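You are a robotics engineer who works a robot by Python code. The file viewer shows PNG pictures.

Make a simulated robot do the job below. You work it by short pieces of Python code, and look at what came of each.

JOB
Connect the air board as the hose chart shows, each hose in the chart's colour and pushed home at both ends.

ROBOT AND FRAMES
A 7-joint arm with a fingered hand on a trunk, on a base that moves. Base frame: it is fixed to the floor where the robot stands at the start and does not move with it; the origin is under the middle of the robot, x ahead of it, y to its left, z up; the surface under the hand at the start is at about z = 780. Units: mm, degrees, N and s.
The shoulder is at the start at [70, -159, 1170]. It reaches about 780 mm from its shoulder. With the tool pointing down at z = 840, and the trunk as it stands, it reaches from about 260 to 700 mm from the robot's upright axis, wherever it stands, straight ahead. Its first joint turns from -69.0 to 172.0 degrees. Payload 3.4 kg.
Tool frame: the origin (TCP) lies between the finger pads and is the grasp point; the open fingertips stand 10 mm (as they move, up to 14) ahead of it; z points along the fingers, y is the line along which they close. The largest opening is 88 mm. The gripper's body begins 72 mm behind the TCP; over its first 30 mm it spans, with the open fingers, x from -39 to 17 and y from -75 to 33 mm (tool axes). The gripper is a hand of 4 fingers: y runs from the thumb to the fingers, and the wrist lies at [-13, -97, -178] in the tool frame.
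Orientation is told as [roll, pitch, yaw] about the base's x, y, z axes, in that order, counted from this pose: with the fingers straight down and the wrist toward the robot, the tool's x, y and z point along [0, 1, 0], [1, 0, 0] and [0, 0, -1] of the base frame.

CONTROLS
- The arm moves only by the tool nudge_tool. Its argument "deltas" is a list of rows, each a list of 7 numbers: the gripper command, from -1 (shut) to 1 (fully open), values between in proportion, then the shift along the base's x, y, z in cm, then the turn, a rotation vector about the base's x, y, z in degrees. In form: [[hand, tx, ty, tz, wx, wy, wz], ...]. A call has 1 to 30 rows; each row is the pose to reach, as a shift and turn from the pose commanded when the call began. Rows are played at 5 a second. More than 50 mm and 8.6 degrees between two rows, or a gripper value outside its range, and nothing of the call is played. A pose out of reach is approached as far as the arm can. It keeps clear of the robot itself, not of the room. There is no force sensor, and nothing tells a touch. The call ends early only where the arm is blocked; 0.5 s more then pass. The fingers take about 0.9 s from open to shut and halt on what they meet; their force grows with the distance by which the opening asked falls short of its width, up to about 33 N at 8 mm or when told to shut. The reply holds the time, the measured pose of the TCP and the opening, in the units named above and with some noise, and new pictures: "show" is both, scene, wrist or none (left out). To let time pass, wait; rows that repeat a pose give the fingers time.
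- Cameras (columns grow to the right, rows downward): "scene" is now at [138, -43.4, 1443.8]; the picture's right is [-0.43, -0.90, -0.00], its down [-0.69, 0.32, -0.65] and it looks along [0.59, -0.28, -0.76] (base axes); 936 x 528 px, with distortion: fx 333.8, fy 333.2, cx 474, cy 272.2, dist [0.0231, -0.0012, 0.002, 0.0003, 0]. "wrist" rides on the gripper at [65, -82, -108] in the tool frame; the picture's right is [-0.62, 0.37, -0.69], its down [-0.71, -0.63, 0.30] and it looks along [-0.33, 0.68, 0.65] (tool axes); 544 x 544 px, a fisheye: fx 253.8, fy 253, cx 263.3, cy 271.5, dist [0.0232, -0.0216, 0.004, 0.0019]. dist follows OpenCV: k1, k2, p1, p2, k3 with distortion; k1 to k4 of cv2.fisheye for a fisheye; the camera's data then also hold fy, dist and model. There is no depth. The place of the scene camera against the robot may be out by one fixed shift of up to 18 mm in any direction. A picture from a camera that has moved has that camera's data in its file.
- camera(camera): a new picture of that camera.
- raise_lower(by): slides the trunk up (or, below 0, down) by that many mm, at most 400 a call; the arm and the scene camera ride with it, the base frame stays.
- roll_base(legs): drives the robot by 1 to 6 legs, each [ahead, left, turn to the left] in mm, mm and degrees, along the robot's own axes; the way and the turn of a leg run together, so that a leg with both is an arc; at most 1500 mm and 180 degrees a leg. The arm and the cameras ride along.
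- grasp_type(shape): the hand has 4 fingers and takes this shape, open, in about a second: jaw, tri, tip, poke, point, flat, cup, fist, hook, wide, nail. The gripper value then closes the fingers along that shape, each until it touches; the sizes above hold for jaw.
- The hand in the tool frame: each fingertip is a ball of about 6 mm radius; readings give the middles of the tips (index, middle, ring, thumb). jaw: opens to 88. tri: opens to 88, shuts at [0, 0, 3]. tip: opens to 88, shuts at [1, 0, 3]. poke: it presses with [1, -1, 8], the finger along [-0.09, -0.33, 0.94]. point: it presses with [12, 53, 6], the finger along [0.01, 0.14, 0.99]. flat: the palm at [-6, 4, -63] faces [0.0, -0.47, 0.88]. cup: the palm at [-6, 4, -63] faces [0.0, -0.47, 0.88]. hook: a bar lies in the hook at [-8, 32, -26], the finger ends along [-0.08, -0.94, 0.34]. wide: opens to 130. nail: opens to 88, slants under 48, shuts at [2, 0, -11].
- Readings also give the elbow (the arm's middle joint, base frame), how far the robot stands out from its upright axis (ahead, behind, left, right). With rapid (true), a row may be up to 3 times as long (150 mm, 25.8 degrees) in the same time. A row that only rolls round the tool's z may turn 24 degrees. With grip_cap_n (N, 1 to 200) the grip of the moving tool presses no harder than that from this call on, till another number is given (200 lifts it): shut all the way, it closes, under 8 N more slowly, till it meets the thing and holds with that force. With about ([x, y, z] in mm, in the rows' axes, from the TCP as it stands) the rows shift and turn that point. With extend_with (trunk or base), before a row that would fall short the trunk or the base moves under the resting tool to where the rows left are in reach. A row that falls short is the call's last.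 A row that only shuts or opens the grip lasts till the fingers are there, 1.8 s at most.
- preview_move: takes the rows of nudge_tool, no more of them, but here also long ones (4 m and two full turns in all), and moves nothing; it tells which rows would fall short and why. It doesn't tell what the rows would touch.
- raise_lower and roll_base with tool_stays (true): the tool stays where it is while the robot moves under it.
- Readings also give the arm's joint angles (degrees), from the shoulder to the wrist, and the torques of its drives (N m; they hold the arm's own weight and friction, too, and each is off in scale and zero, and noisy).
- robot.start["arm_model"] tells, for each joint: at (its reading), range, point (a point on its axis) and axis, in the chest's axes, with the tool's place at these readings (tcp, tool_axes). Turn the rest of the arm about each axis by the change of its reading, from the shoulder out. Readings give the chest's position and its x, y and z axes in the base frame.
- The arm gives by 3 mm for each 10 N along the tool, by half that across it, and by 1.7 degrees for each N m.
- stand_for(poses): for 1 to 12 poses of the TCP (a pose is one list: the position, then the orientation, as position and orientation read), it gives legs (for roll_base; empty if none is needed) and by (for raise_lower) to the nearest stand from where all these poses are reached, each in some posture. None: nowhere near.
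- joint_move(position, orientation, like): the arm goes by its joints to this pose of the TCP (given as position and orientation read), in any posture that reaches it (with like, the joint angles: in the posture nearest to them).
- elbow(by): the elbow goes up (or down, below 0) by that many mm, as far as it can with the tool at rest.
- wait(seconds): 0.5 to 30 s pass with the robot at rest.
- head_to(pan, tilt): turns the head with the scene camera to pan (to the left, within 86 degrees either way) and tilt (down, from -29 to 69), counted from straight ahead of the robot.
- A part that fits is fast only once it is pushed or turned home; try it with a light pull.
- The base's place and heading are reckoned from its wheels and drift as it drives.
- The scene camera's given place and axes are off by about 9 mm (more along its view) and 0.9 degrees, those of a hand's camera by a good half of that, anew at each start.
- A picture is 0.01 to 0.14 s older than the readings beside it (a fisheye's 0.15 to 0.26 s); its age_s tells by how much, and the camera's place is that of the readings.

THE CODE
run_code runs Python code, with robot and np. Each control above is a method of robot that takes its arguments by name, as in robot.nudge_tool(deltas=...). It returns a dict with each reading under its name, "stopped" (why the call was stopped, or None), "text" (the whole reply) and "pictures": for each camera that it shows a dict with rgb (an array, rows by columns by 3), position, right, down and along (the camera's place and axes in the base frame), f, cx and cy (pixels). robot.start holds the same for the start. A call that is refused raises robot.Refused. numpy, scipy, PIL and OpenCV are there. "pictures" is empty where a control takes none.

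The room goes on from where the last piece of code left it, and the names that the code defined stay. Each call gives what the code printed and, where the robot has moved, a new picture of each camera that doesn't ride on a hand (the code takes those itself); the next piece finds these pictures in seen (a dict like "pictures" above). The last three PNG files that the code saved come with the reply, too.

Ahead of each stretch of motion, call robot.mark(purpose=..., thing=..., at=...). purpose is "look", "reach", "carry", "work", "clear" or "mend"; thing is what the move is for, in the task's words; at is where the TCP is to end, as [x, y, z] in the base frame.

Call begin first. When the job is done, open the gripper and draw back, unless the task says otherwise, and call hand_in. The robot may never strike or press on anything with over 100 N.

Request:
begin()

```text
The code runs in /workdir/runs/start0.
clock: 0.0
position: [269.1, -439.2, 1159.4]
orientation: [0.0, 0.0, 0.1]
finger_gap: 87.5
shape: jaw
fingertips: [[4.9, 49.3, 2.3], [-8.8, 50.4, 2.5], [-22.8, 50.4, 0.4], [0.0, -49.6, 1.0]]
joint angles: [169.6, -1.3, -76.5, 116.3, 53.2, -63.8, -100.9]
joint torques: [3.19, -5.49, -0.8, -4.13, 0.4, -0.11, 0.01]
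elbow: [127.1, -181.6, 1445.6]
trunk travel left (down, up): [-793.0, 47.0]
robot x, y, heading: [-3.4, -1.4, -0.0]
stands out: [333.0, 225.0, 226.0, 494.0]
chest position: [-0.9, -1.3, 1169.8]
chest axes: [[1.0, 0.0, 0.0001], [0.0, 1.0, 0.0014], [-0.0001, -0.0014, 1.0]]
head pan, tilt: [-25.2, 49.5]
at 0 s; pictures: scene
```

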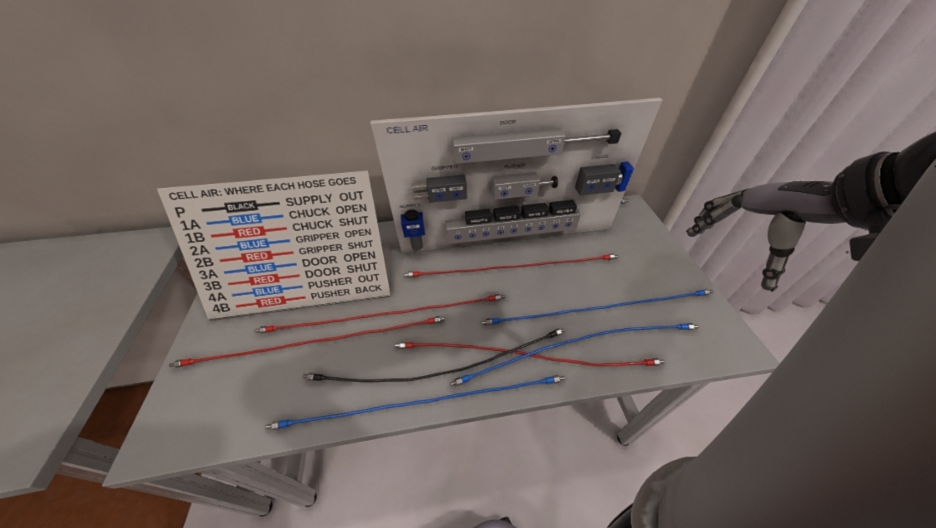

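```python
import cv2, json
from PIL import Image
s=robot.start
for k,v in s.items():
    if k!='pictures': print(k, v)
for k,p in s['pictures'].items():
    print(k,{a:b for a,b in p.items() if a!='rgb'})
im=s['pictures']['scene']['rgb']
Image.fromarray(im).save('s0.png')
def crop(im,x0,y0,x1,y1,sc,name):
    c=cv2.resize(im[y0:y1,x0:x1],None,fx=sc,fy=sc,interpolation=cv2.INTER_CUBIC)
    Image.fromarray(c).save(name)
crop(im,360,80,680,270,5,'c1.png')
crop(im,150,160,410,330,5,'c2.png')
print([m for m in dir(robot) if not m.startswith('_')])
```

```text
stopped None
text clock: 0.0
position: [269.1, -439.2, 1159.4]
orientation: [0.0, 0.0, 0.1]
finger_gap: 87.5
shape: jaw
fingertips: [[4.9, 49.3, 2.3], [-8.8, 50.4, 2.5], [-22.8, 50.4, 0.4], [0.0, -49.6, 1.0]]
joint angles: [169.6, -1.3, -76.5, 116.3, 53.2, -63.8, -100.9]
joint torques: [3.19, -5.49, -0.8, -4.13, 0.4, -0.11, 0.01]
elbow: [127.1, -181.6, 1445.6]
trunk travel left (down, up): [-793.0, 47.0]
robot x, y, heading: [-3.4, -1.4, -0.0]
stands out: [333.0, 225.0, 226.0, 494.0]
chest position: [-0.9, -1.3, 1169.8]
chest axes: [[1.0, 0.0, 0.0001], [0.0, 1.0, 0.0014], [-0.0001, -0.0014, 1.0]]
head pan, tilt: [-25.2, 49.5]
clock 0.0
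position [269.1, -439.2, 1159.4]
orientation [0.0, 0.0, 0.1]
finger_gap 87.5
shape jaw
fingertips [[4.9, 49.3, 2.3], [-8.8, 50.4, 2.5], [-22.8, 50.4, 0.4], [0.0, -49.6, 1.0]]
joint angles [169.6, -1.3, -76.5, 116.3, 53.2, -63.8, -100.9]
joint torques [3.19, -5.49, -0.8, -4.13, 0.4, -0.11, 0.01]
elbow [127.1, -181.6, 1445.6]
trunk travel left (down, up) [-793.0, 47.0]
robot x, y, heading [-3.4, -1.4, -0.0]
stands out [333.0, 225.0, 226.0, 494.0]
chest position [-0.9, -1.3, 1169.8]
chest axes [[1.0, 0.0, 0.0001], [0.0, 1.0, 0.0014], [-0.0001, -0.0014, 1.0]]
head pan, tilt [-25.2, 49.5]
arm_model {'at': [169.61, -1.28, -76.49, 116.31, 53.22, -63.81, -100.9], 'range': [[-66.0, 170.0], [-23.0, 147.0], [-147.0, 147.0], [2.0, 144.0], [-164.0, 164.0], [-115.0, 115.0], [-172.0, 172.0]], 'point': [[70.1, -90.5, 0.4], [70.1, -157.2, 0.5], [85.3, -155.2, 83.0], [127.3, -178.3, 275.0], [147.0, -272.5, 257.5], [172.7, -447.8, 167.4], [205.8, -447.9, 123.5]], 'axis': [[0.0, -1.0, 0.0014], [0.9836, -0.0002, -0.1805], [0.1804, 0.0237, 0.9833], [0.9554, 0.2332, -0.1809], [0.1295, -0.882, -0.4532], [-0.7845, 0.1884, -0.5908], [0.6013, -0.0016, -0.799]], 'slides': [False, False, False, False, False, False, False], 'tcp': [269.5, -435.6, -10.5], 'tool_axes': [[0.0004, 1.0, -0.0017], [1.0, -0.0004, -0.0006], [-0.0006, -0.0017, -1.0]]}
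scene {'position': array([ 138. ,  -43.4, 1443.8]), 'right': array([-0.4256, -0.9049, -0.0013]), 'down': array([-0.6878,  0.3244, -0.6494]), 'along': array([ 0.588 , -0.2755, -0.7605]), 'f': 333.8, 'cx': 474.0, 'cy': 272.2, 'fy': 333.2, 'dist': array([ 0.0231, -0.0012,  0.002 ,  0.0003,  0.    ]), 'model': 'radial', 'age_s': 0.03}
wrist {'position': array([ 185.3, -373.7, 1265.6]), 'right': array([ 0.3681, -0.6189,  0.6938]), 'down': array([-0.6302, -0.7148, -0.3034]), 'along': array([ 0.6837, -0.3256, -0.6532]), 'f': 253.8, 'cx': 263.3, 'cy': 271.5, 'fy': 253.0, 'dist': array([ 0.0232, -0.0216,  0.004 ,  0.0019]), 'model': 'fisheye', 'age_s': 0.189}
['Refused', 'start']
at 0 s; pictures: s0.png, c1.png, c2.png
```

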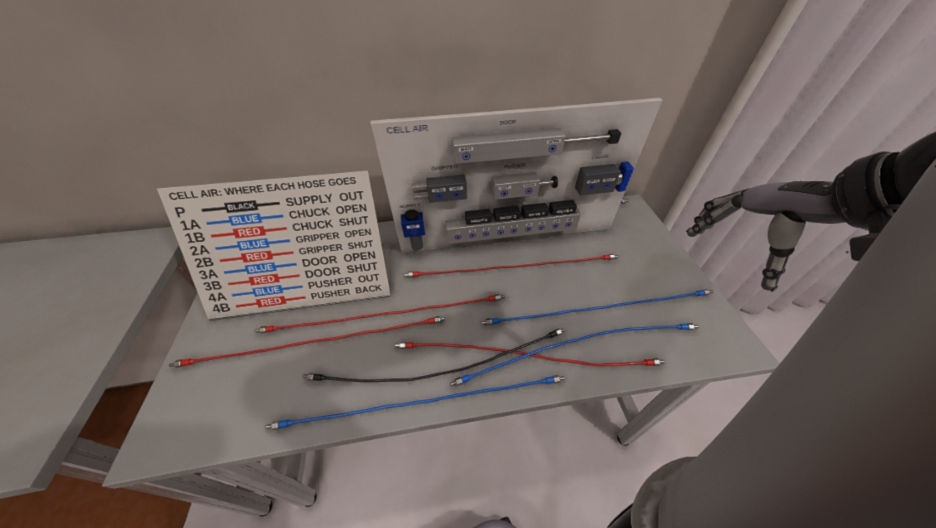

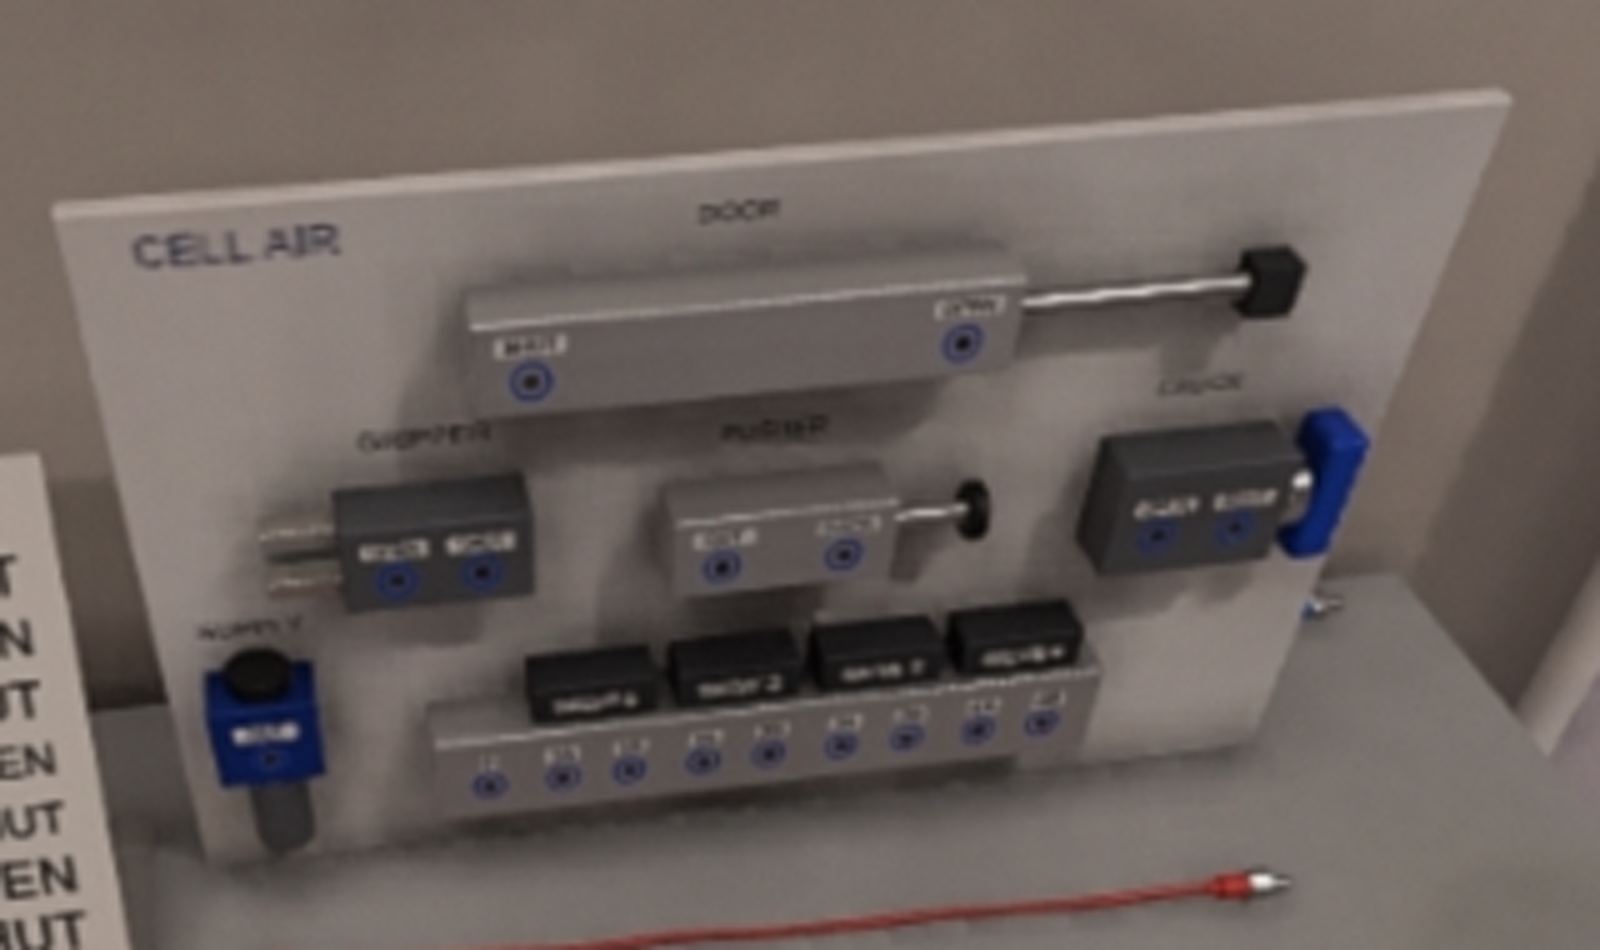

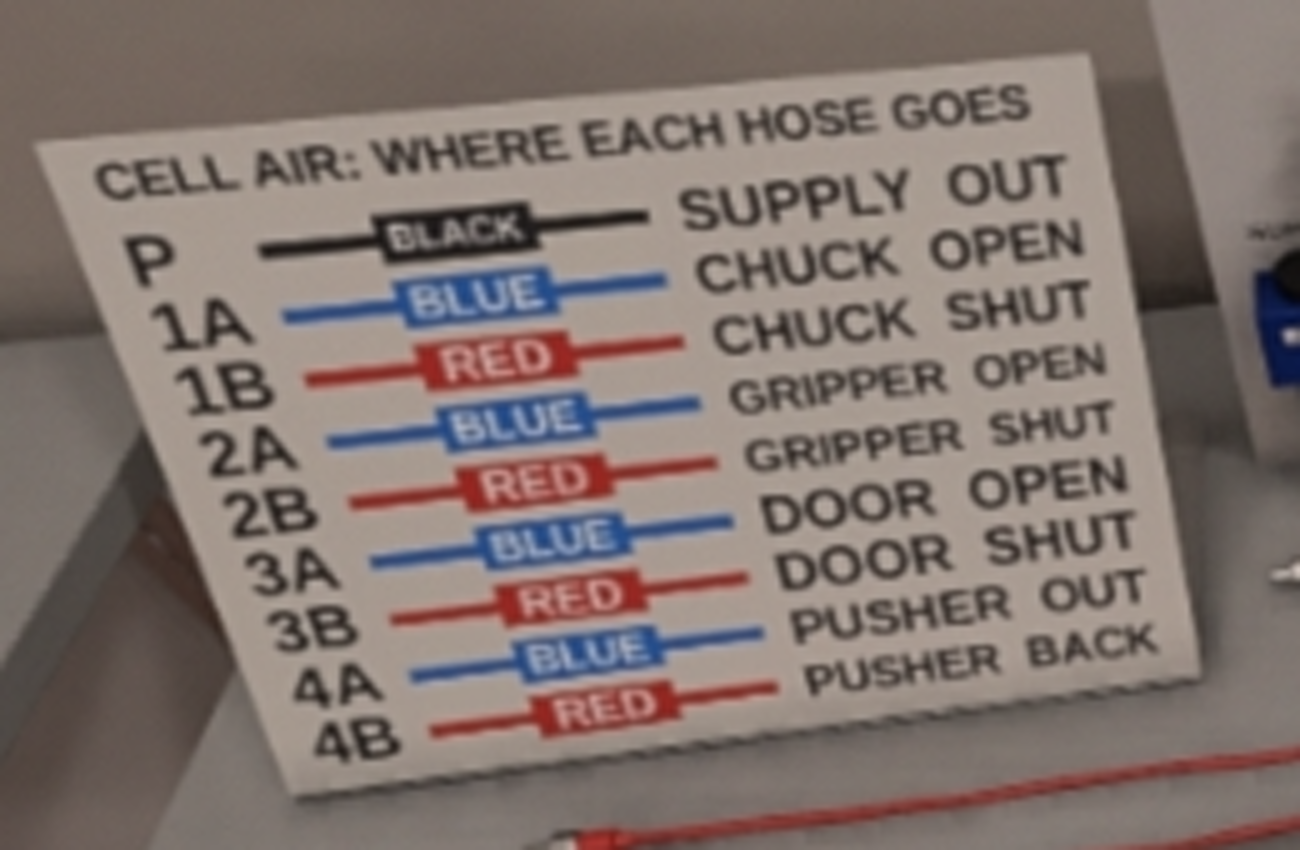

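```python
from scipy.spatial.transform import Rotation as Rot
def Kof(p): return np.array([[p['f'],0,p['cx']],[0,p['fy'],p['cy']],[0,0,1]])
def Rcam(p): return np.array([p['right'],p['down'],p['along']]).T
def ray(p,uv):
    uv=np.array(uv,float).reshape(-1,1,2)
    if p['model']=='fisheye': n=cv2.fisheye.undistortPoints(uv,Kof(p),np.array(p['dist']).reshape(4,1))
    else: n=cv2.undistortPoints(uv,Kof(p),np.array(p['dist']))
    n=n.reshape(-1,2); d=np.c_[n,np.ones(len(n))]@Rcam(p).T
    return d/np.linalg.norm(d,axis=1,keepdims=True)
def proj(p,X):
    X=np.array(X,float).reshape(-1,3); c=(X-p['position'])@Rcam(p)
    if p['model']=='fisheye':
        r=np.hypot(c[:,0],c[:,1]); th=np.arctan2(r,c[:,2]); k=p['dist']
        td=th*(1+k[0]*th**2+k[1]*th**4+k[2]*th**6+k[3]*th**8)
        s=td/np.maximum(r,1e-9)
        return np.c_[p['f']*c[:,0]*s+p['cx'],p['fy']*c[:,1]*s+p['cy']]
    return cv2.projectPoints(c,np.zeros(3),np.zeros(3),Kof(p),np.array(p['dist']))[0].reshape(-1,2)
def onz(p,uv,z):
    d=ray(p,uv); t=(z-p['position'][2])/d[:,2]
    return p['position']+d*t[:,None]
np.set_printoptions(precision=1,suppress=True,linewidth=160)
P0=s['pictures']['scene']
pts={'tblFL':(104,486),'tblFR':(779,370),'tblBR':(640,195),'boardBL':(402,253),'boardBR':(610,229),'chartBL':(209,320),'chartBR':(390,295),
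'r1a':(408,275),'r1b':(615,257),'r2a':(260,330),'r2b':(500,297),'r3a':(174,364),'r3b':(442,320),'r4a':(398,345),'r4b':(660,362),'ka':(308,377),'kb':(561,331),'b1a':(485,322),'b1b':(709,292),'b2a':(455,383),'b2b':(695,327),'b3a':(270,427),'b3b':(562,379),'b4':(625,201)}
for k,v in pts.items(): print(k,onz(P0,v,780)[0])
Image.fromarray(s['pictures']['wrist']['rgb']).resize((1088,1088),Image.BICUBIC).save('w0.png')
crop(im,380,240,730,400,4,'c1.png')
```

```text
tblFL [492.6 468.7 780. ]
tblFR [ 145.5 -738.8  780. ]
tblBR [ 720.6 -909.6  780. ]
boardBL [ 798.7 -134.5  780. ]
boardBR [ 632.6 -714.9  780. ]
chartBL [781.7 330.  780. ]
chartBR [672.7 -64.9 780. ]
r1a [ 715.7 -124.9  780. ]
r1b [ 537.8 -652.4  780. ]
r2a [702.7 226.8 780. ]
r2b [ 551.4 -307.5  780. ]
r3a [691.5 390.  780. ]
r3b [ 550.4 -154.2  780. ]
r4a [531.9 -43.  780. ]
r4b [ 258.9 -532.6  780. ]
ka [540.9 144.1 780. ]
kb [ 408.5 -387.5  780. ]
b1a [ 502.9 -242.3  780. ]
b1b [ 347.5 -779.9  780. ]
b2a [ 399.6 -122.9  780. ]
b2b [ 289.8 -668.1  780. ]
b3a [471.2 219.3 780. ]
b3b [ 314.5 -324.3  780. ]
b4 [ 716.9 -844.9  780. ]
at 0 s; pictures: w0.png, c1.png
```

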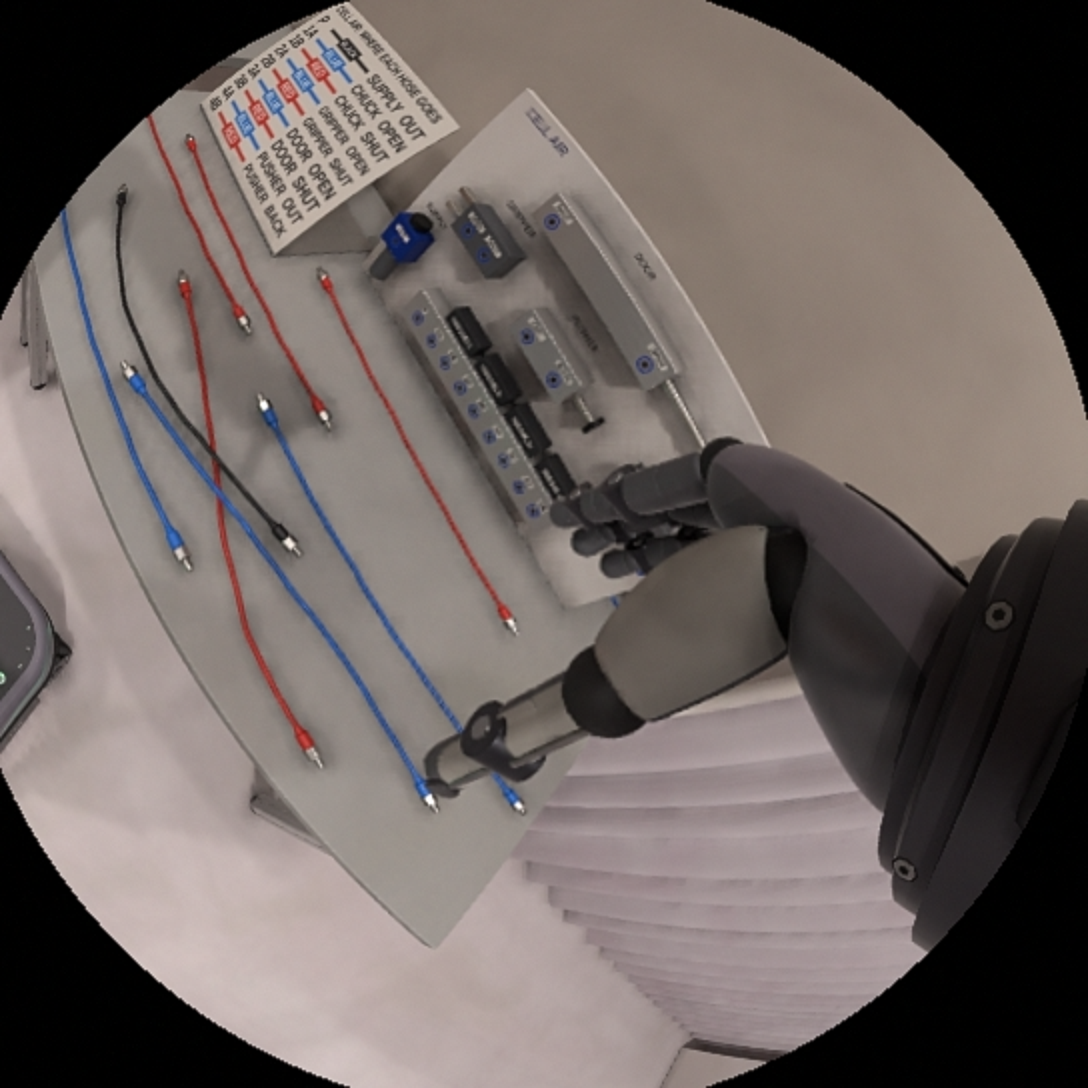

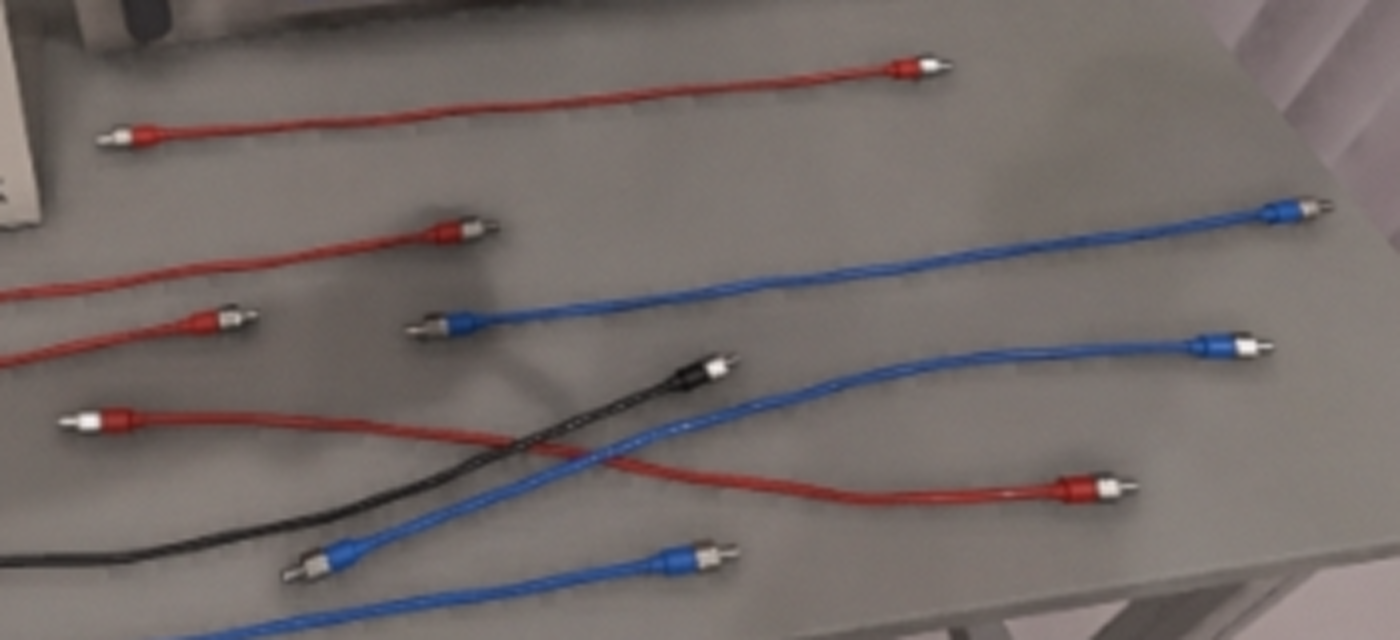

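```python
W0=s['pictures']['wrist']
def tri(obs):
    A=np.zeros((3,3));b=np.zeros(3);L=[]
    for p,uv in obs:
        d=ray(p,uv)[0];M=np.eye(3)-np.outer(d,d);A+=M;b+=M@p['position'];L.append((M,p['position']))
    X=np.linalg.solve(A,b)
    return X,max(np.linalg.norm(M@(X-c)) for M,c in L)
sc={'DS':(531,382),'DO':(962,343),'GO':(397,580),'GS':(482,572),'PO':(721,567),'PB':(843,554),'CO':(1157,536),'CS':(1235,527),'SO':(269,757),
'P':(489,785),'1A':(563,776),'1B':(629,769),'2A':(703,760),'2B':(768,752),'3A':(841,744),'3B':(906,737),'4A':(978,729),'4B':(1041,722),'TL':(54,208),'TR':(1510,97),'BL':(208,866),'BR':(1250,745)}
sc={k:((v[0]+.5)/5-.5+360,(v[1]+.5)/5-.5+80) for k,v in sc.items()}
wr={'DS':(552,221),'DO':(645,364),'GO':(468,231),'GS':(484,254),'PO':(527,336),'PB':(553,380),'P':(418,317),'1A':(432,341),'1B':(445,362),'2A':(460,387),'2B':(473,410),'3A':(490,436),'3B':(504,460),'4A':(519,486),'4B':(533,510),'TL':(528,90),'BR':(566,606)}
wr={k:((v[0]+.5)/2-.5,(v[1]+.5)/2-.5) for k,v in wr.items()}
a=np.radians(-16);U=np.array([np.cos(a),np.sin(a),0]);V=np.array([-np.sin(a),np.cos(a),0]);Z=np.array([0,0,1.])
for k in wr:
    X,e=tri([(P0,sc[k]),(W0,wr[k])]);print(k,X,round(e,1),np.array([X@U,X@V,X[2]]))
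for k,w in {'r1a':(322,271),'r1b':(512,627),'r2b':(325,422),'r3b':(245,325),'r4b':(315,757),'kb':(293,547),'b1a':(263,402),'b3b':(184,558),'tblFR':(432,948)}.items():
    X,e=tri([(P0,pts[k]),(W0,(w[0]/2,w[1]/2))]);print(k,X,round(e,1))
crop(im,660,120,936,310,5,'c1.png')
```

```text
DS [ 713.  -296.4 1083.4] 5.8 [ 767.1  -88.4 1083.4]
DO [ 657.2 -468.5 1087.8] 6.4 [ 760.9 -269.2 1087.8]
GO [ 733.7 -237.   990.3] 5.9 [770.6 -25.6 990.3]
GS [ 720.6 -273.2  992.4] 6.3 [768.  -64.  992.4]
PO [ 689.3 -379.3  983.4] 6.9 [ 767.1 -174.6  983.4]
PB [ 673.4 -434.9  983.5] 6.7 [ 767.2 -232.5  983.5]
P [ 723.7 -271.7  860. ] 6.8 [770.5 -61.7 860. ]
1A [ 714.2 -308.9  859.3] 6.7 [ 771.7 -100.1  859.3]
1B [ 702.9 -341.3  861.4] 7.1 [ 769.8 -134.3  861.4]
2A [ 691.4 -378.2  862.7] 7.2 [ 768.9 -172.9  862.7]
2B [ 681.4 -410.8  863.3] 6.8 [ 768.3 -207.1  863.3]
3A [ 670.6 -448.2  864.7] 7.9 [ 768.2 -246.   864.7]
3B [ 660.4 -481.3  865.4] 8.1 [ 767.4 -280.6  865.4]
4A [ 646.7 -516.   868.5] 8.0 [ 763.9 -317.8  868.5]
4B [ 637.4 -548.9  868.6] 8.2 [ 764.  -352.   868.6]
TL [ 804.7 -136.9 1145. ] 3.4 [ 811.2   90.2 1145. ]
BR [ 615.4 -686.8  820. ] 10.3 [ 780.9 -490.5  820. ]
r1a [ 711.7 -126.   796.7] 8.3
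r1b [ 530.3 -634.8  810.1] 10.2
r2b [ 552.2 -306.3  791. ] 6.7
r3b [ 548.  -153.5  798.9] 8.1
r4b [ 268.1 -536.5  776.4] 8.3
kb [ 412.4 -384.8  791.3] 8.0
b1a [ 508.2 -243.3  785.5] 7.5
b3b [ 319.2 -319.   796.2] 8.7
tblFR [ 150.6 -871.1  651.8] 3.9
at 0 s; pictures: c1.png
```

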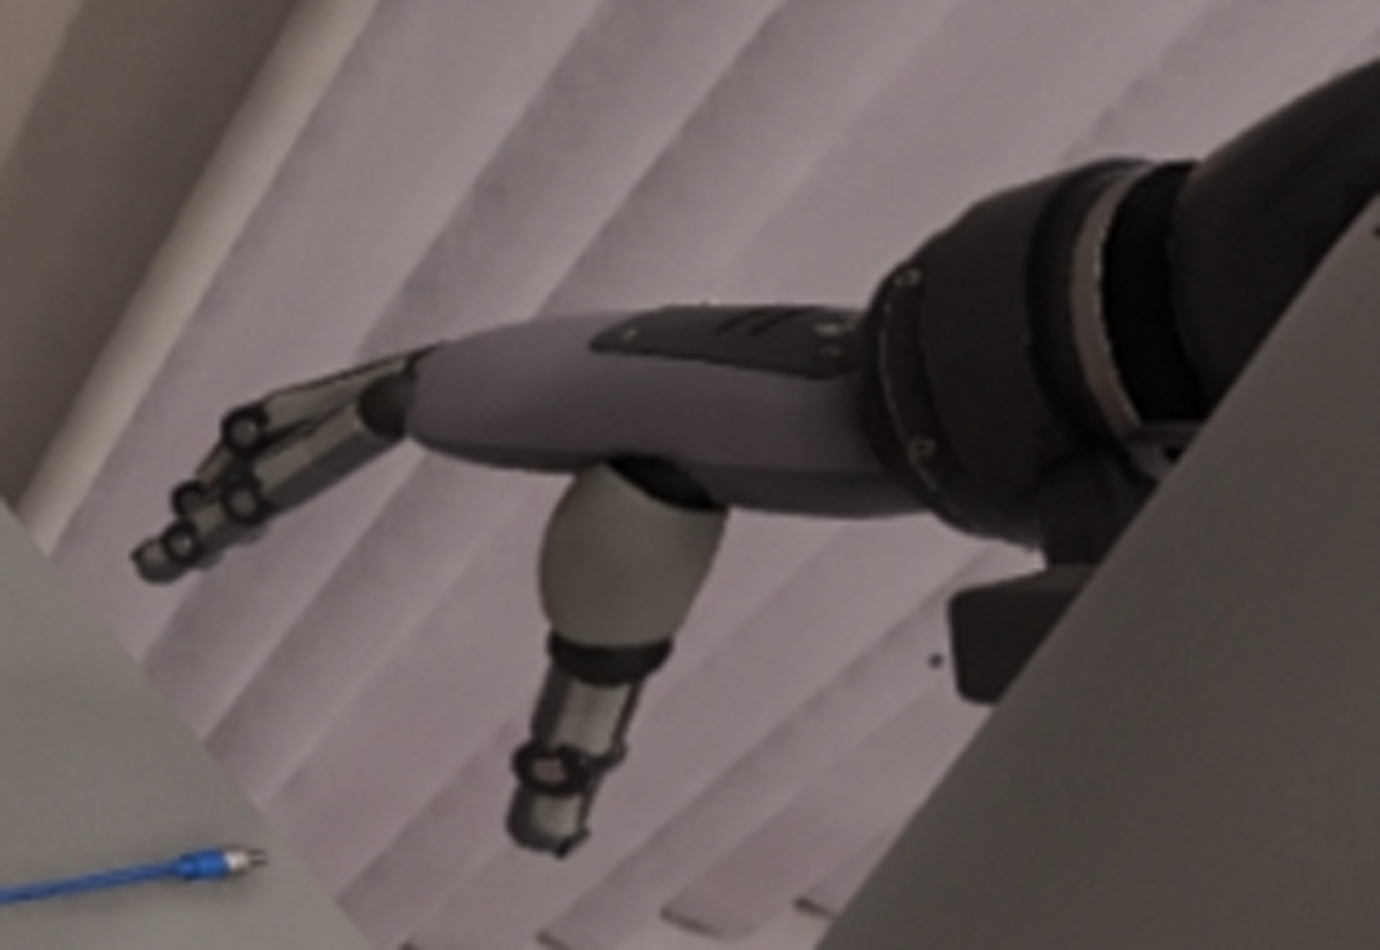

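```python
LOG=[]
def keep(r,tag=''):
    global last
    last=r
    for k,p in r['pictures'].items():
        p['cam']=k;p['tag']=tag;p['stand']=STAND;p['r']={a:b for a,b in r.items() if a not in('pictures','text')};p['id']=len(LOG);LOG.append(p)
    return r
STAND=0
keep(s,'start')
robot.mark(purpose='look',thing='room between the base and the table',at=s['position'])
r=keep(robot.head_to(pan=-10,tilt=69),'down')
print(r['text'])
```

```text
clock: 1.2
position: [269.4, -439.5, 1159.7]
orientation: [0.0, 0.0, 0.1]
finger_gap: 87.5
shape: jaw
fingertips: [[4.9, 49.3, 2.3], [-8.8, 50.4, 2.5], [-22.8, 50.4, 0.4], [0.0, -49.6, 1.0]]
joint angles: [169.6, -1.2, -76.5, 116.2, 53.2, -63.9, -100.8]
joint torques: [3.22, -5.54, -0.79, -4.0, 0.41, -0.09, 0.01]
elbow: [126.1, -182.2, 1445.6]
trunk travel left (down, up): [-793.0, 47.0]
robot x, y, heading: [-3.4, -1.4, -0.0]
stands out: [333.0, 225.0, 226.0, 495.0]
chest position: [-0.9, -1.3, 1169.8]
chest axes: [[1.0, 0.0, 0.0001], [0.0, 1.0, 0.0014], [-0.0001, -0.0014, 1.0]]
head pan, tilt: [-10.0, 68.8]
at 1 s; pictures: scene
```

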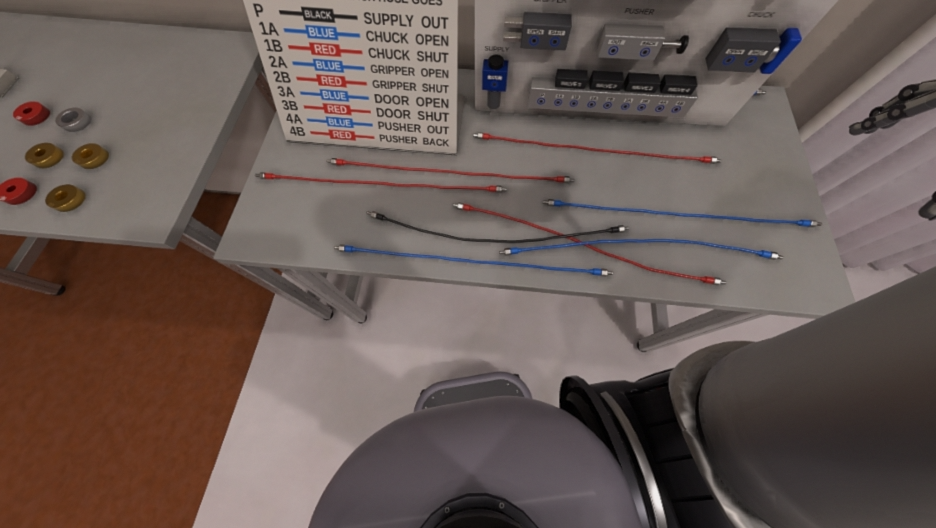

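```python
P1=LOG[-1];print({a:b for a,b in P1.items() if a not in('rgb','r')})
def uvz(X): X=np.asarray(X); return np.stack([X@U,X@V,X[...,2]],-1)
def xyz(u,v,z): return u*U+v*V+z*Z
for k,uv,z in [('legFR',(641,350),0),('legFL',(362,322),0),('leg other',(329,318),0),('basefront',(470,374),200),('basefront',(470,374),300),('baseL',(418,395),250),('baseR',(525,380),250),('chestfront',(490,396),1170),('chestfront',(490,396),1250),('tFL',(214,257),780),('tFR',(855,318),780)]:
    X=onz(P1,uv,z)[0];print(k,X,uvz(X))
print('legFR P0',onz(P0,(622,443),0), 'legFL',onz(P0,(265,515),0))
AM=s['arm_model']
q0=np.array(AM['at']);JR=np.array(AM['range']);JP=np.array(AM['point']);JA=np.array(AM['axis']);JA/=np.linalg.norm(JA,axis=1,keepdims=True)
T0p=np.array(AM['tcp']);T0R=np.array(AM['tool_axes']).T
def rodr(ax,t):
    K=np.array([[0,-ax[2],ax[1]],[ax[2],0,-ax[0]],[-ax[1],ax[0],0]]);return np.eye(3)+np.sin(t)*K+(1-np.cos(t))*K@K
def fk(q,full=False):
    R=np.eye(3);t=np.zeros(3);ps=[];axs=[]
    for i in range(7):
        p=R@JP[i]+t;ax=R@JA[i];ps.append(p);axs.append(ax)
        Ri=rodr(ax,np.radians(q[i]-q0[i]));R=Ri@R;t=Ri@(t-p)+p
    if full: return R@T0p+t,R@T0R,np.array(ps),np.array(axs)
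    return R@T0p+t,R@T0R
R0=np.array([[0,1,0],[1,0,0],[0,0,-1.]]).T
def ori2R(o): return Rot.from_euler('xyz',o,degrees=True).as_matrix()@R0
def R2ori(R): return Rot.from_matrix(R@R0.T).as_euler('xyz',degrees=True)
p,R,ps,axs=fk(q0,True);print(p,ps)
for h in (0,):
    p,R,ps,axs=fk(np.zeros(7),True);print(p,R,ps,axs)
crop(P1['rgb'],460,0,820,140,4,'c1.png')
```

```text
{'position': array([ 115.8,  -13.5, 1415.9]), 'right': array([-0.2, -1. , -0. ]), 'down': array([-0.9,  0.2, -0.4]), 'along': array([ 0.4, -0.1, -0.9]), 'f': 333.8, 'cx': 474.0, 'cy': 272.2, 'fy': 333.2, 'dist': array([ 0., -0.,  0.,  0.,  0.]), 'model': 'radial', 'age_s': 0.046, 'cam': 'scene', 'tag': 'down', 'stand': 0, 'id': 2}
legFR [ 197.8 -727.9    0. ] [ 390.8 -645.1    0. ]
legFL [515.7 405.9   0. ] [383.8 532.4   0. ]
leg other [558.4 544.2   0. ] [386.7 677.    0. ]
basefront [208.7 -14.  200. ] [204.4  44.  200. ]
basefront [201. -14. 300.] [197.1  42.  300. ]
baseL [170.  164.2 250. ] [118.2 204.7 250. ]
baseR [ 154.8 -190.4  250. ] [ 201.3 -140.4  250. ]
chestfront [ 118.   -24.7 1170. ] [ 120.2    8.8 1170. ]
chestfront [ 117.3  -21.1 1250. ] [ 118.5   12.1 1250. ]
tFL [486.2 465.5 780. ] [339.1 581.5 780. ]
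tFR [ 144.4 -748.   780. ] [ 345.  -679.2  780. ]
legFR P0 [[ 209.6 -716.3    0. ]] legFL [[563.  559.3   0. ]]
[ 269.5 -435.6  -10.5] [[  70.1  -90.5    0.4]
 [  70.1 -157.2    0.5]
 [  85.3 -155.2   83. ]
 [ 127.3 -178.3  275. ]
 [ 147.  -272.5  257.5]
 [ 172.7 -447.8  167.4]
 [ 205.8 -447.9  123.5]]
[  40.3 -145.7 -771.9] [[-0.   0.8 -0.6]
 [ 1.  -0.  -0. ]
 [-0.  -0.6 -0.8]] [[  70.1  -90.5    0.4]
 [  70.1 -157.2    0.5]
 [  70.  -157.3  -83.4]
 [  41.5 -157.6 -279.2]
 [  70.  -157.7 -372.8]
 [  70.  -158.  -571.6]
 [  70.  -158.  -626.6]] [[ 0. -1.  0.]
 [-1.  0.  0.]
 [-0. -0. -1.]
 [-0.  1. -0.]
 [-0. -0. -1.]
 [ 0. -1.  0.]
 [ 0. -0. -1.]]
at 1 s; pictures: c1.png
```

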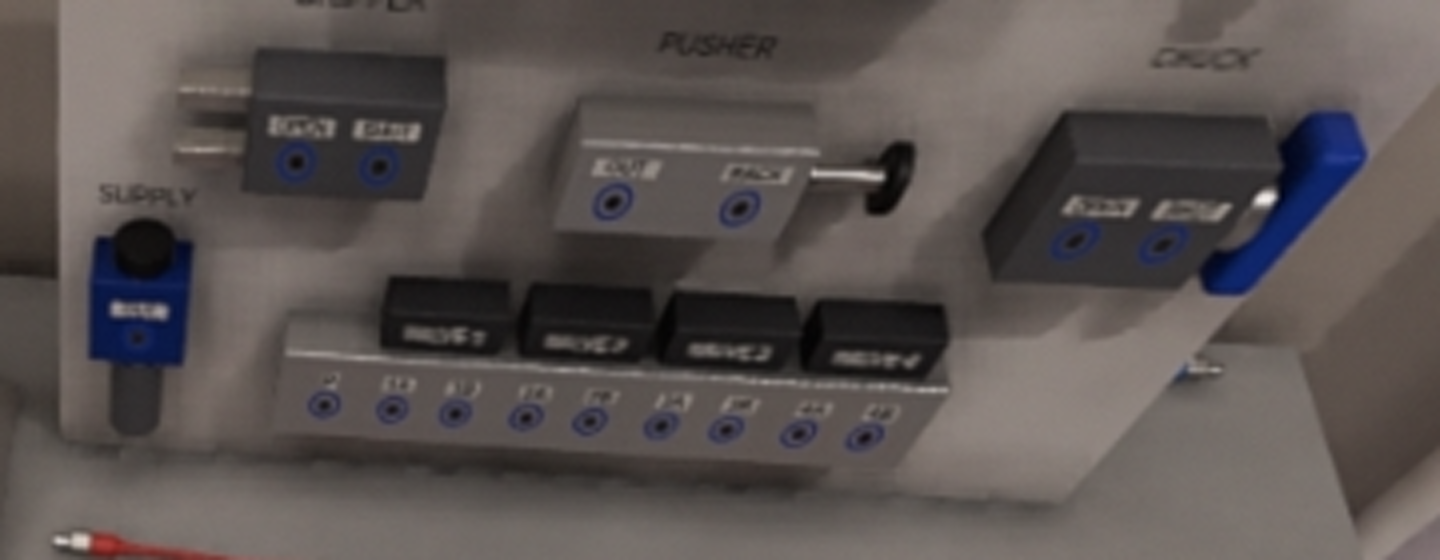

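```python
robot.mark(purpose='reach',thing='hose plug (shape the hand for it)',at=last['position'])
r=keep(robot.grasp_type(shape='tip'));print(r['text'])
robot.mark(purpose='look',thing='air board and hand',at=last['position'])
r=keep(robot.head_to(pan=-42,tilt=42),'hand')
im=r['pictures']['scene']['rgb']
p=r['pictures']['scene'];c=proj(p,r['position'])[0];print(c)
x,y=int(c[0]),int(c[1])
crop(im,x-70,y-100,x+170,y+80,5,'c1.png')
r=keep(robot.camera(camera='wrist'),'tipshape')
crop(r['pictures']['wrist']['rgb'],0,0,544,544,2,'w0.png')
```

```text
clock: 2.1
position: [269.3, -439.5, 1159.7]
orientation: [0.0, 0.0, 0.1]
finger_gap: 87.9
shape: tip
fingertips: [[1.3, 48.9, 1.9], [-7.3, -2.6, -35.6], [-21.1, -6.4, -42.0], [0.0, -49.6, 1.0]]
joint angles: [169.6, -1.2, -76.5, 116.2, 53.2, -63.9, -100.8]
joint torques: [3.22, -5.77, -0.85, -4.23, 0.38, -0.09, 0.01]
elbow: [126.1, -182.2, 1445.6]
trunk travel left (down, up): [-793.0, 47.0]
robot x, y, heading: [-3.4, -1.4, -0.0]
stands out: [326.0, 225.0, 226.0, 495.0]
chest position: [-1.0, -1.3, 1169.8]
chest axes: [[1.0, 0.0, 0.0002], [0.0, 1.0, 0.0014], [-0.0002, -0.0014, 1.0]]
head pan, tilt: [-10.0, 68.8]
[604.  262.4]
at 3 s; pictures: scene, c1.png, w0.png
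```

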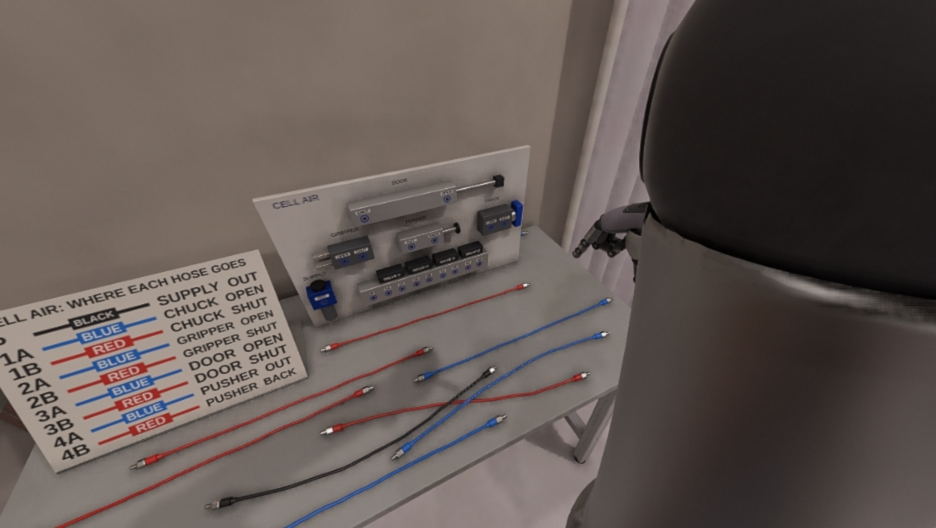

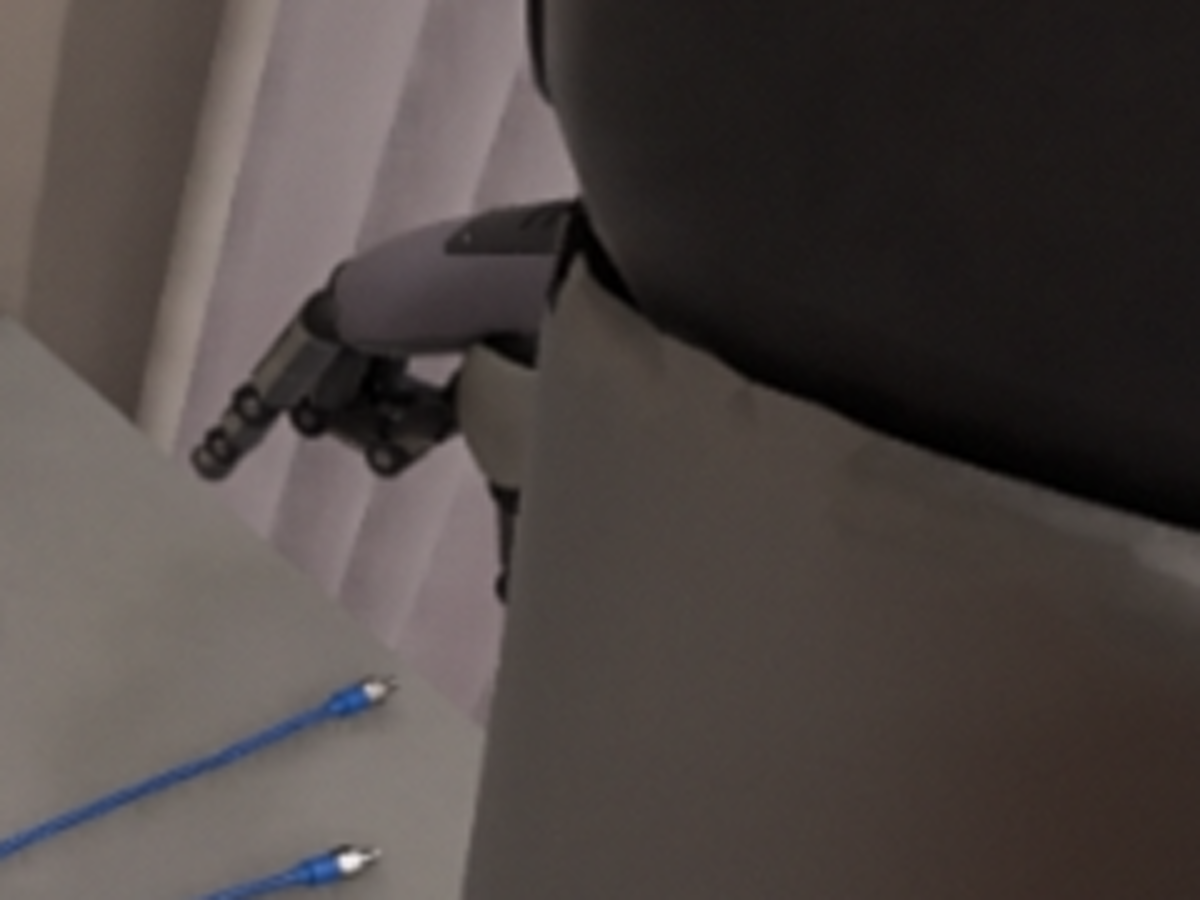

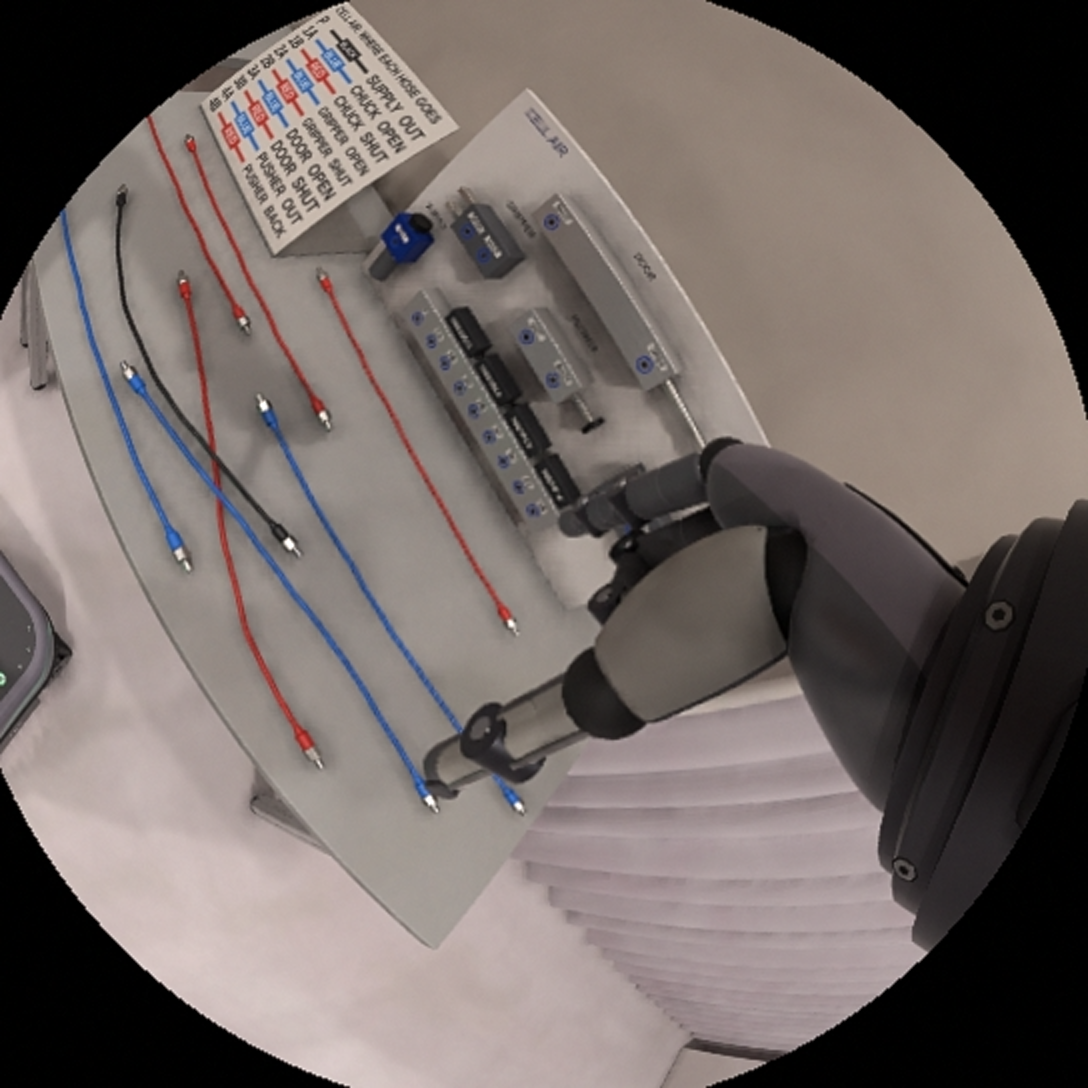

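```python
def Rgrip(av,th=35,phi=0):
    F=np.array(av,float);F/=np.linalg.norm(F)
    D=-Z+F*F[2];D/=np.linalg.norm(D)
    t=np.radians(th);z=F*np.sin(t)+D*np.cos(t);x=F*np.cos(t)-D*np.sin(t);y=np.cross(z,x)
    return rodr(F,np.radians(phi))@np.array([x,y,z]).T
def hd(deg): # heading in table frame: 0 = into board, 90 = left
    t=np.radians(deg);return U*np.cos(t)+V*np.sin(t)
def logR(R): return Rot.from_matrix(R).as_rotvec()
def ik(p,R,q,it=60,center=0.0):
    q=np.array(q,float);mid=JR.mean(1);half=(JR[:,1]-JR[:,0])/2
    for i in range(it):
        pp,RR,ps,axs=fk(q,True)
        e=np.r_[(p-pp)/200,logR(R@RR.T)]
        J=np.vstack([np.cross(axs,pp-ps).T/200,axs.T])
        Ji=J.T@np.linalg.inv(J@J.T+1e-3*np.eye(6))
        dq=Ji@e
        if center and i<it-10:
            g=-((q-mid)/half)**5*center
            dq+=(np.eye(7)-np.linalg.pinv(J)@J)@g
        dq=np.degrees(dq);m=np.abs(dq).max()
        if m>20:dq*=20/m
        q=np.clip(q+dq,JR[:,0],JR[:,1])
        if np.linalg.norm(e)<1e-3 and m<0.2:break
    pp,RR=fk(q)
    return q,np.linalg.norm(p-pp)+200*np.linalg.norm(logR(R@RR.T))
def tochest(st,p,R):
    u,v,h,z=st;Rc=np.array([hd(h),hd(h+90),Z]).T
    return Rc.T@(p-xyz(u,v,z)),Rc.T@R
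rng=np.random.default_rng(0)
seeds=[np.array([60,50,-40,70,a,b,c]) for a,b,c in [(0,-50,0),(0,50,0),(90,-50,-90),(-90,-50,90),(90,50,-90),(-90,50,90),(90,50,90),(-90,50,-90),(90,-50,90),(-90,-50,-90)]]
def sols(st,p,R):
    pc,Rc=tochest(st,p,R);out=[]
    for sd in seeds:
        q,e=ik(pc,Rc,sd,40,0.3)
        if e<2 and not any(np.abs(q-o).max()<15 for o in out): out.append(q)
    return out
np.set_printoptions(precision=0,suppress=True)
st=(150,-100,0,1120)
import time;t0=time.time()
for name,p,R in [('ins phi%d'%f,xyz(740,-200,860),Rgrip(U,35,f)) for f in (0,45,90)]+[('pick h%d'%h,xyz(550,-200,788),Rgrip(hd(h),35,0)) for h in (0,45,90,135,180,-135,-90,-45)]:
    print(name,[q for q in sols(st,p,R)][:4])
print(time.time()-t0)
```

```text
ins phi0 [array([113.,   3.,  32.,  88.,  79.,  69.,   7.]), array([ 116.,   -2.,   26.,   88.,  -96.,  -64., -172.])]
ins phi45 [array([127.,  -6.,  -0.,  98.,  61.,  -4.,  59.]), array([127.,  -4.,   2.,  98.,  34.,  -2.,  84.]), array([126.,   6.,  10.,  98., 100.,   9.,  10.]), array([127.,  -3.,   3.,  98.,   0.,  -2., 117.])]
ins phi90 [array([115.,  18.,   3.,  89.,  85., -39.,  32.]), array([106.,  42.,  32.,  89.,  38., -18.,  55.]), array([ 70.,  56.,  88.,  89., 118.,  25., -49.]), array([ 114.,    4.,  -11.,   89.,  -81.,   53., -147.])]
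pick h0 [array([107.,   1.,  32., 121.,  67.,  82.,  47.]), array([ 111.,   -7.,   28.,  121., -109.,  -74., -131.])]
pick h45 [array([102.,  32.,  26., 135.,   9.,  80.,  13.]), array([109.,  15.,  17., 135.,  13.,  76.,  30.]), array([ 114.,   -8.,    8.,  135., -163.,  -71., -127.])]
pick h90 [array([104.,  64.,  30., 127., -18.,  25., -29.]), array([117.,  17.,  -4., 127., -45.,  52.,  35.]), array([ 116.,    4.,  -10.,  127.,  136.,  -62., -134.]), array([  38.,   75.,  103.,  127., -159.,  -25.,   95.])]
pick h135 [array([103.,  54.,  34., 103.,  -5., -27., -64.]), array([ 114.,    8.,  -10.,  103., -101.,   57.,   62.]), array([ 115.,   19.,   -2.,  103.,   67.,  -46., -114.]), array([ 77.,  64.,  69., 103., 136.,  33., 145.])]
pick h180 [array([ 98.,  29.,  33.,  77.,  -6., -65., -83.]), array([ 104.,   -6.,  -15.,   77., -128.,   79.,   64.]), array([ 105.,   13.,    8.,   77.,   24.,  -67., -102.]), array([ 70.,  44.,  84.,  77., 131.,  77., 121.])]
pick h-135 [array([  98.,  -21.,  -20.,   62., -147.,   91.,   48.]), array([  97.,    5.,   24.,   62.,  -12.,  -86., -108.]), array([ 80.,  22.,  67.,  62., 129.,  98.,  91.])]
pick h-90 [array([ 91.,   7.,  47.,  71., 123.,  97.,  65.]), array([  96.,    1.,   36.,   71.,  -46.,  -92., -120.])]
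pick h-45 [array([101.,  -1.,  39.,  96., 103.,  87.,  52.]), array([ 102.,   -2.,   37.,   96.,  -75.,  -86., -129.])]
0.7910263538360596
at 3 s; pictures: none, as the robot has not moved
```

```python
np.set_printoptions(precision=1,suppress=True,linewidth=160)
robot.mark(purpose='reach',thing='stand in front of the air board',at=[281,-579,1100])
STAND=1
r=robot.roll_base(legs=[[156,-61,-16]]);print(r['stopped'],r['robot x, y, heading'])
r=robot.raise_lower(by=-60)
r=keep(robot.head_to(pan=-12,tilt=52),'stand1');print(r['text'])
r=keep(robot.camera(camera='wrist'),'stand1')
crop(r['pictures']['wrist']['rgb'],0,0,544,544,2,'w0.png')
```

```text
None [148.4, -82.9, -16.1]
clock: 8.3
position: [281.9, -578.8, 1098.1]
orientation: [0.1, 0.1, -16.3]
finger_gap: 87.8
shape: tip
fingertips: [[-0.3, 49.1, 2.5], [-7.0, -3.7, -39.4], [-20.9, -5.7, -46.8], [0.0, -49.6, 1.0]]
joint angles: [169.6, -1.2, -76.5, 116.3, 53.3, -63.8, -100.9]
joint torques: [3.25, -5.38, -0.88, -4.04, 0.38, -0.11, 0.01]
elbow: [216.9, -287.4, 1383.2]
trunk travel left (down, up): [-733.0, 107.0]
robot x, y, heading: [148.4, -82.9, -16.1]
stands out: [326.0, 234.0, 263.0, 494.0]
chest position: [144.9, -85.4, 1111.5]
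chest axes: [[0.9606, -0.2781, 0.0001], [0.2781, 0.9606, 0.0014], [-0.0005, -0.0013, 1.0]]
head pan, tilt: [-12.0, 52.0]
at 8 s; pictures: scene, w0.png
```

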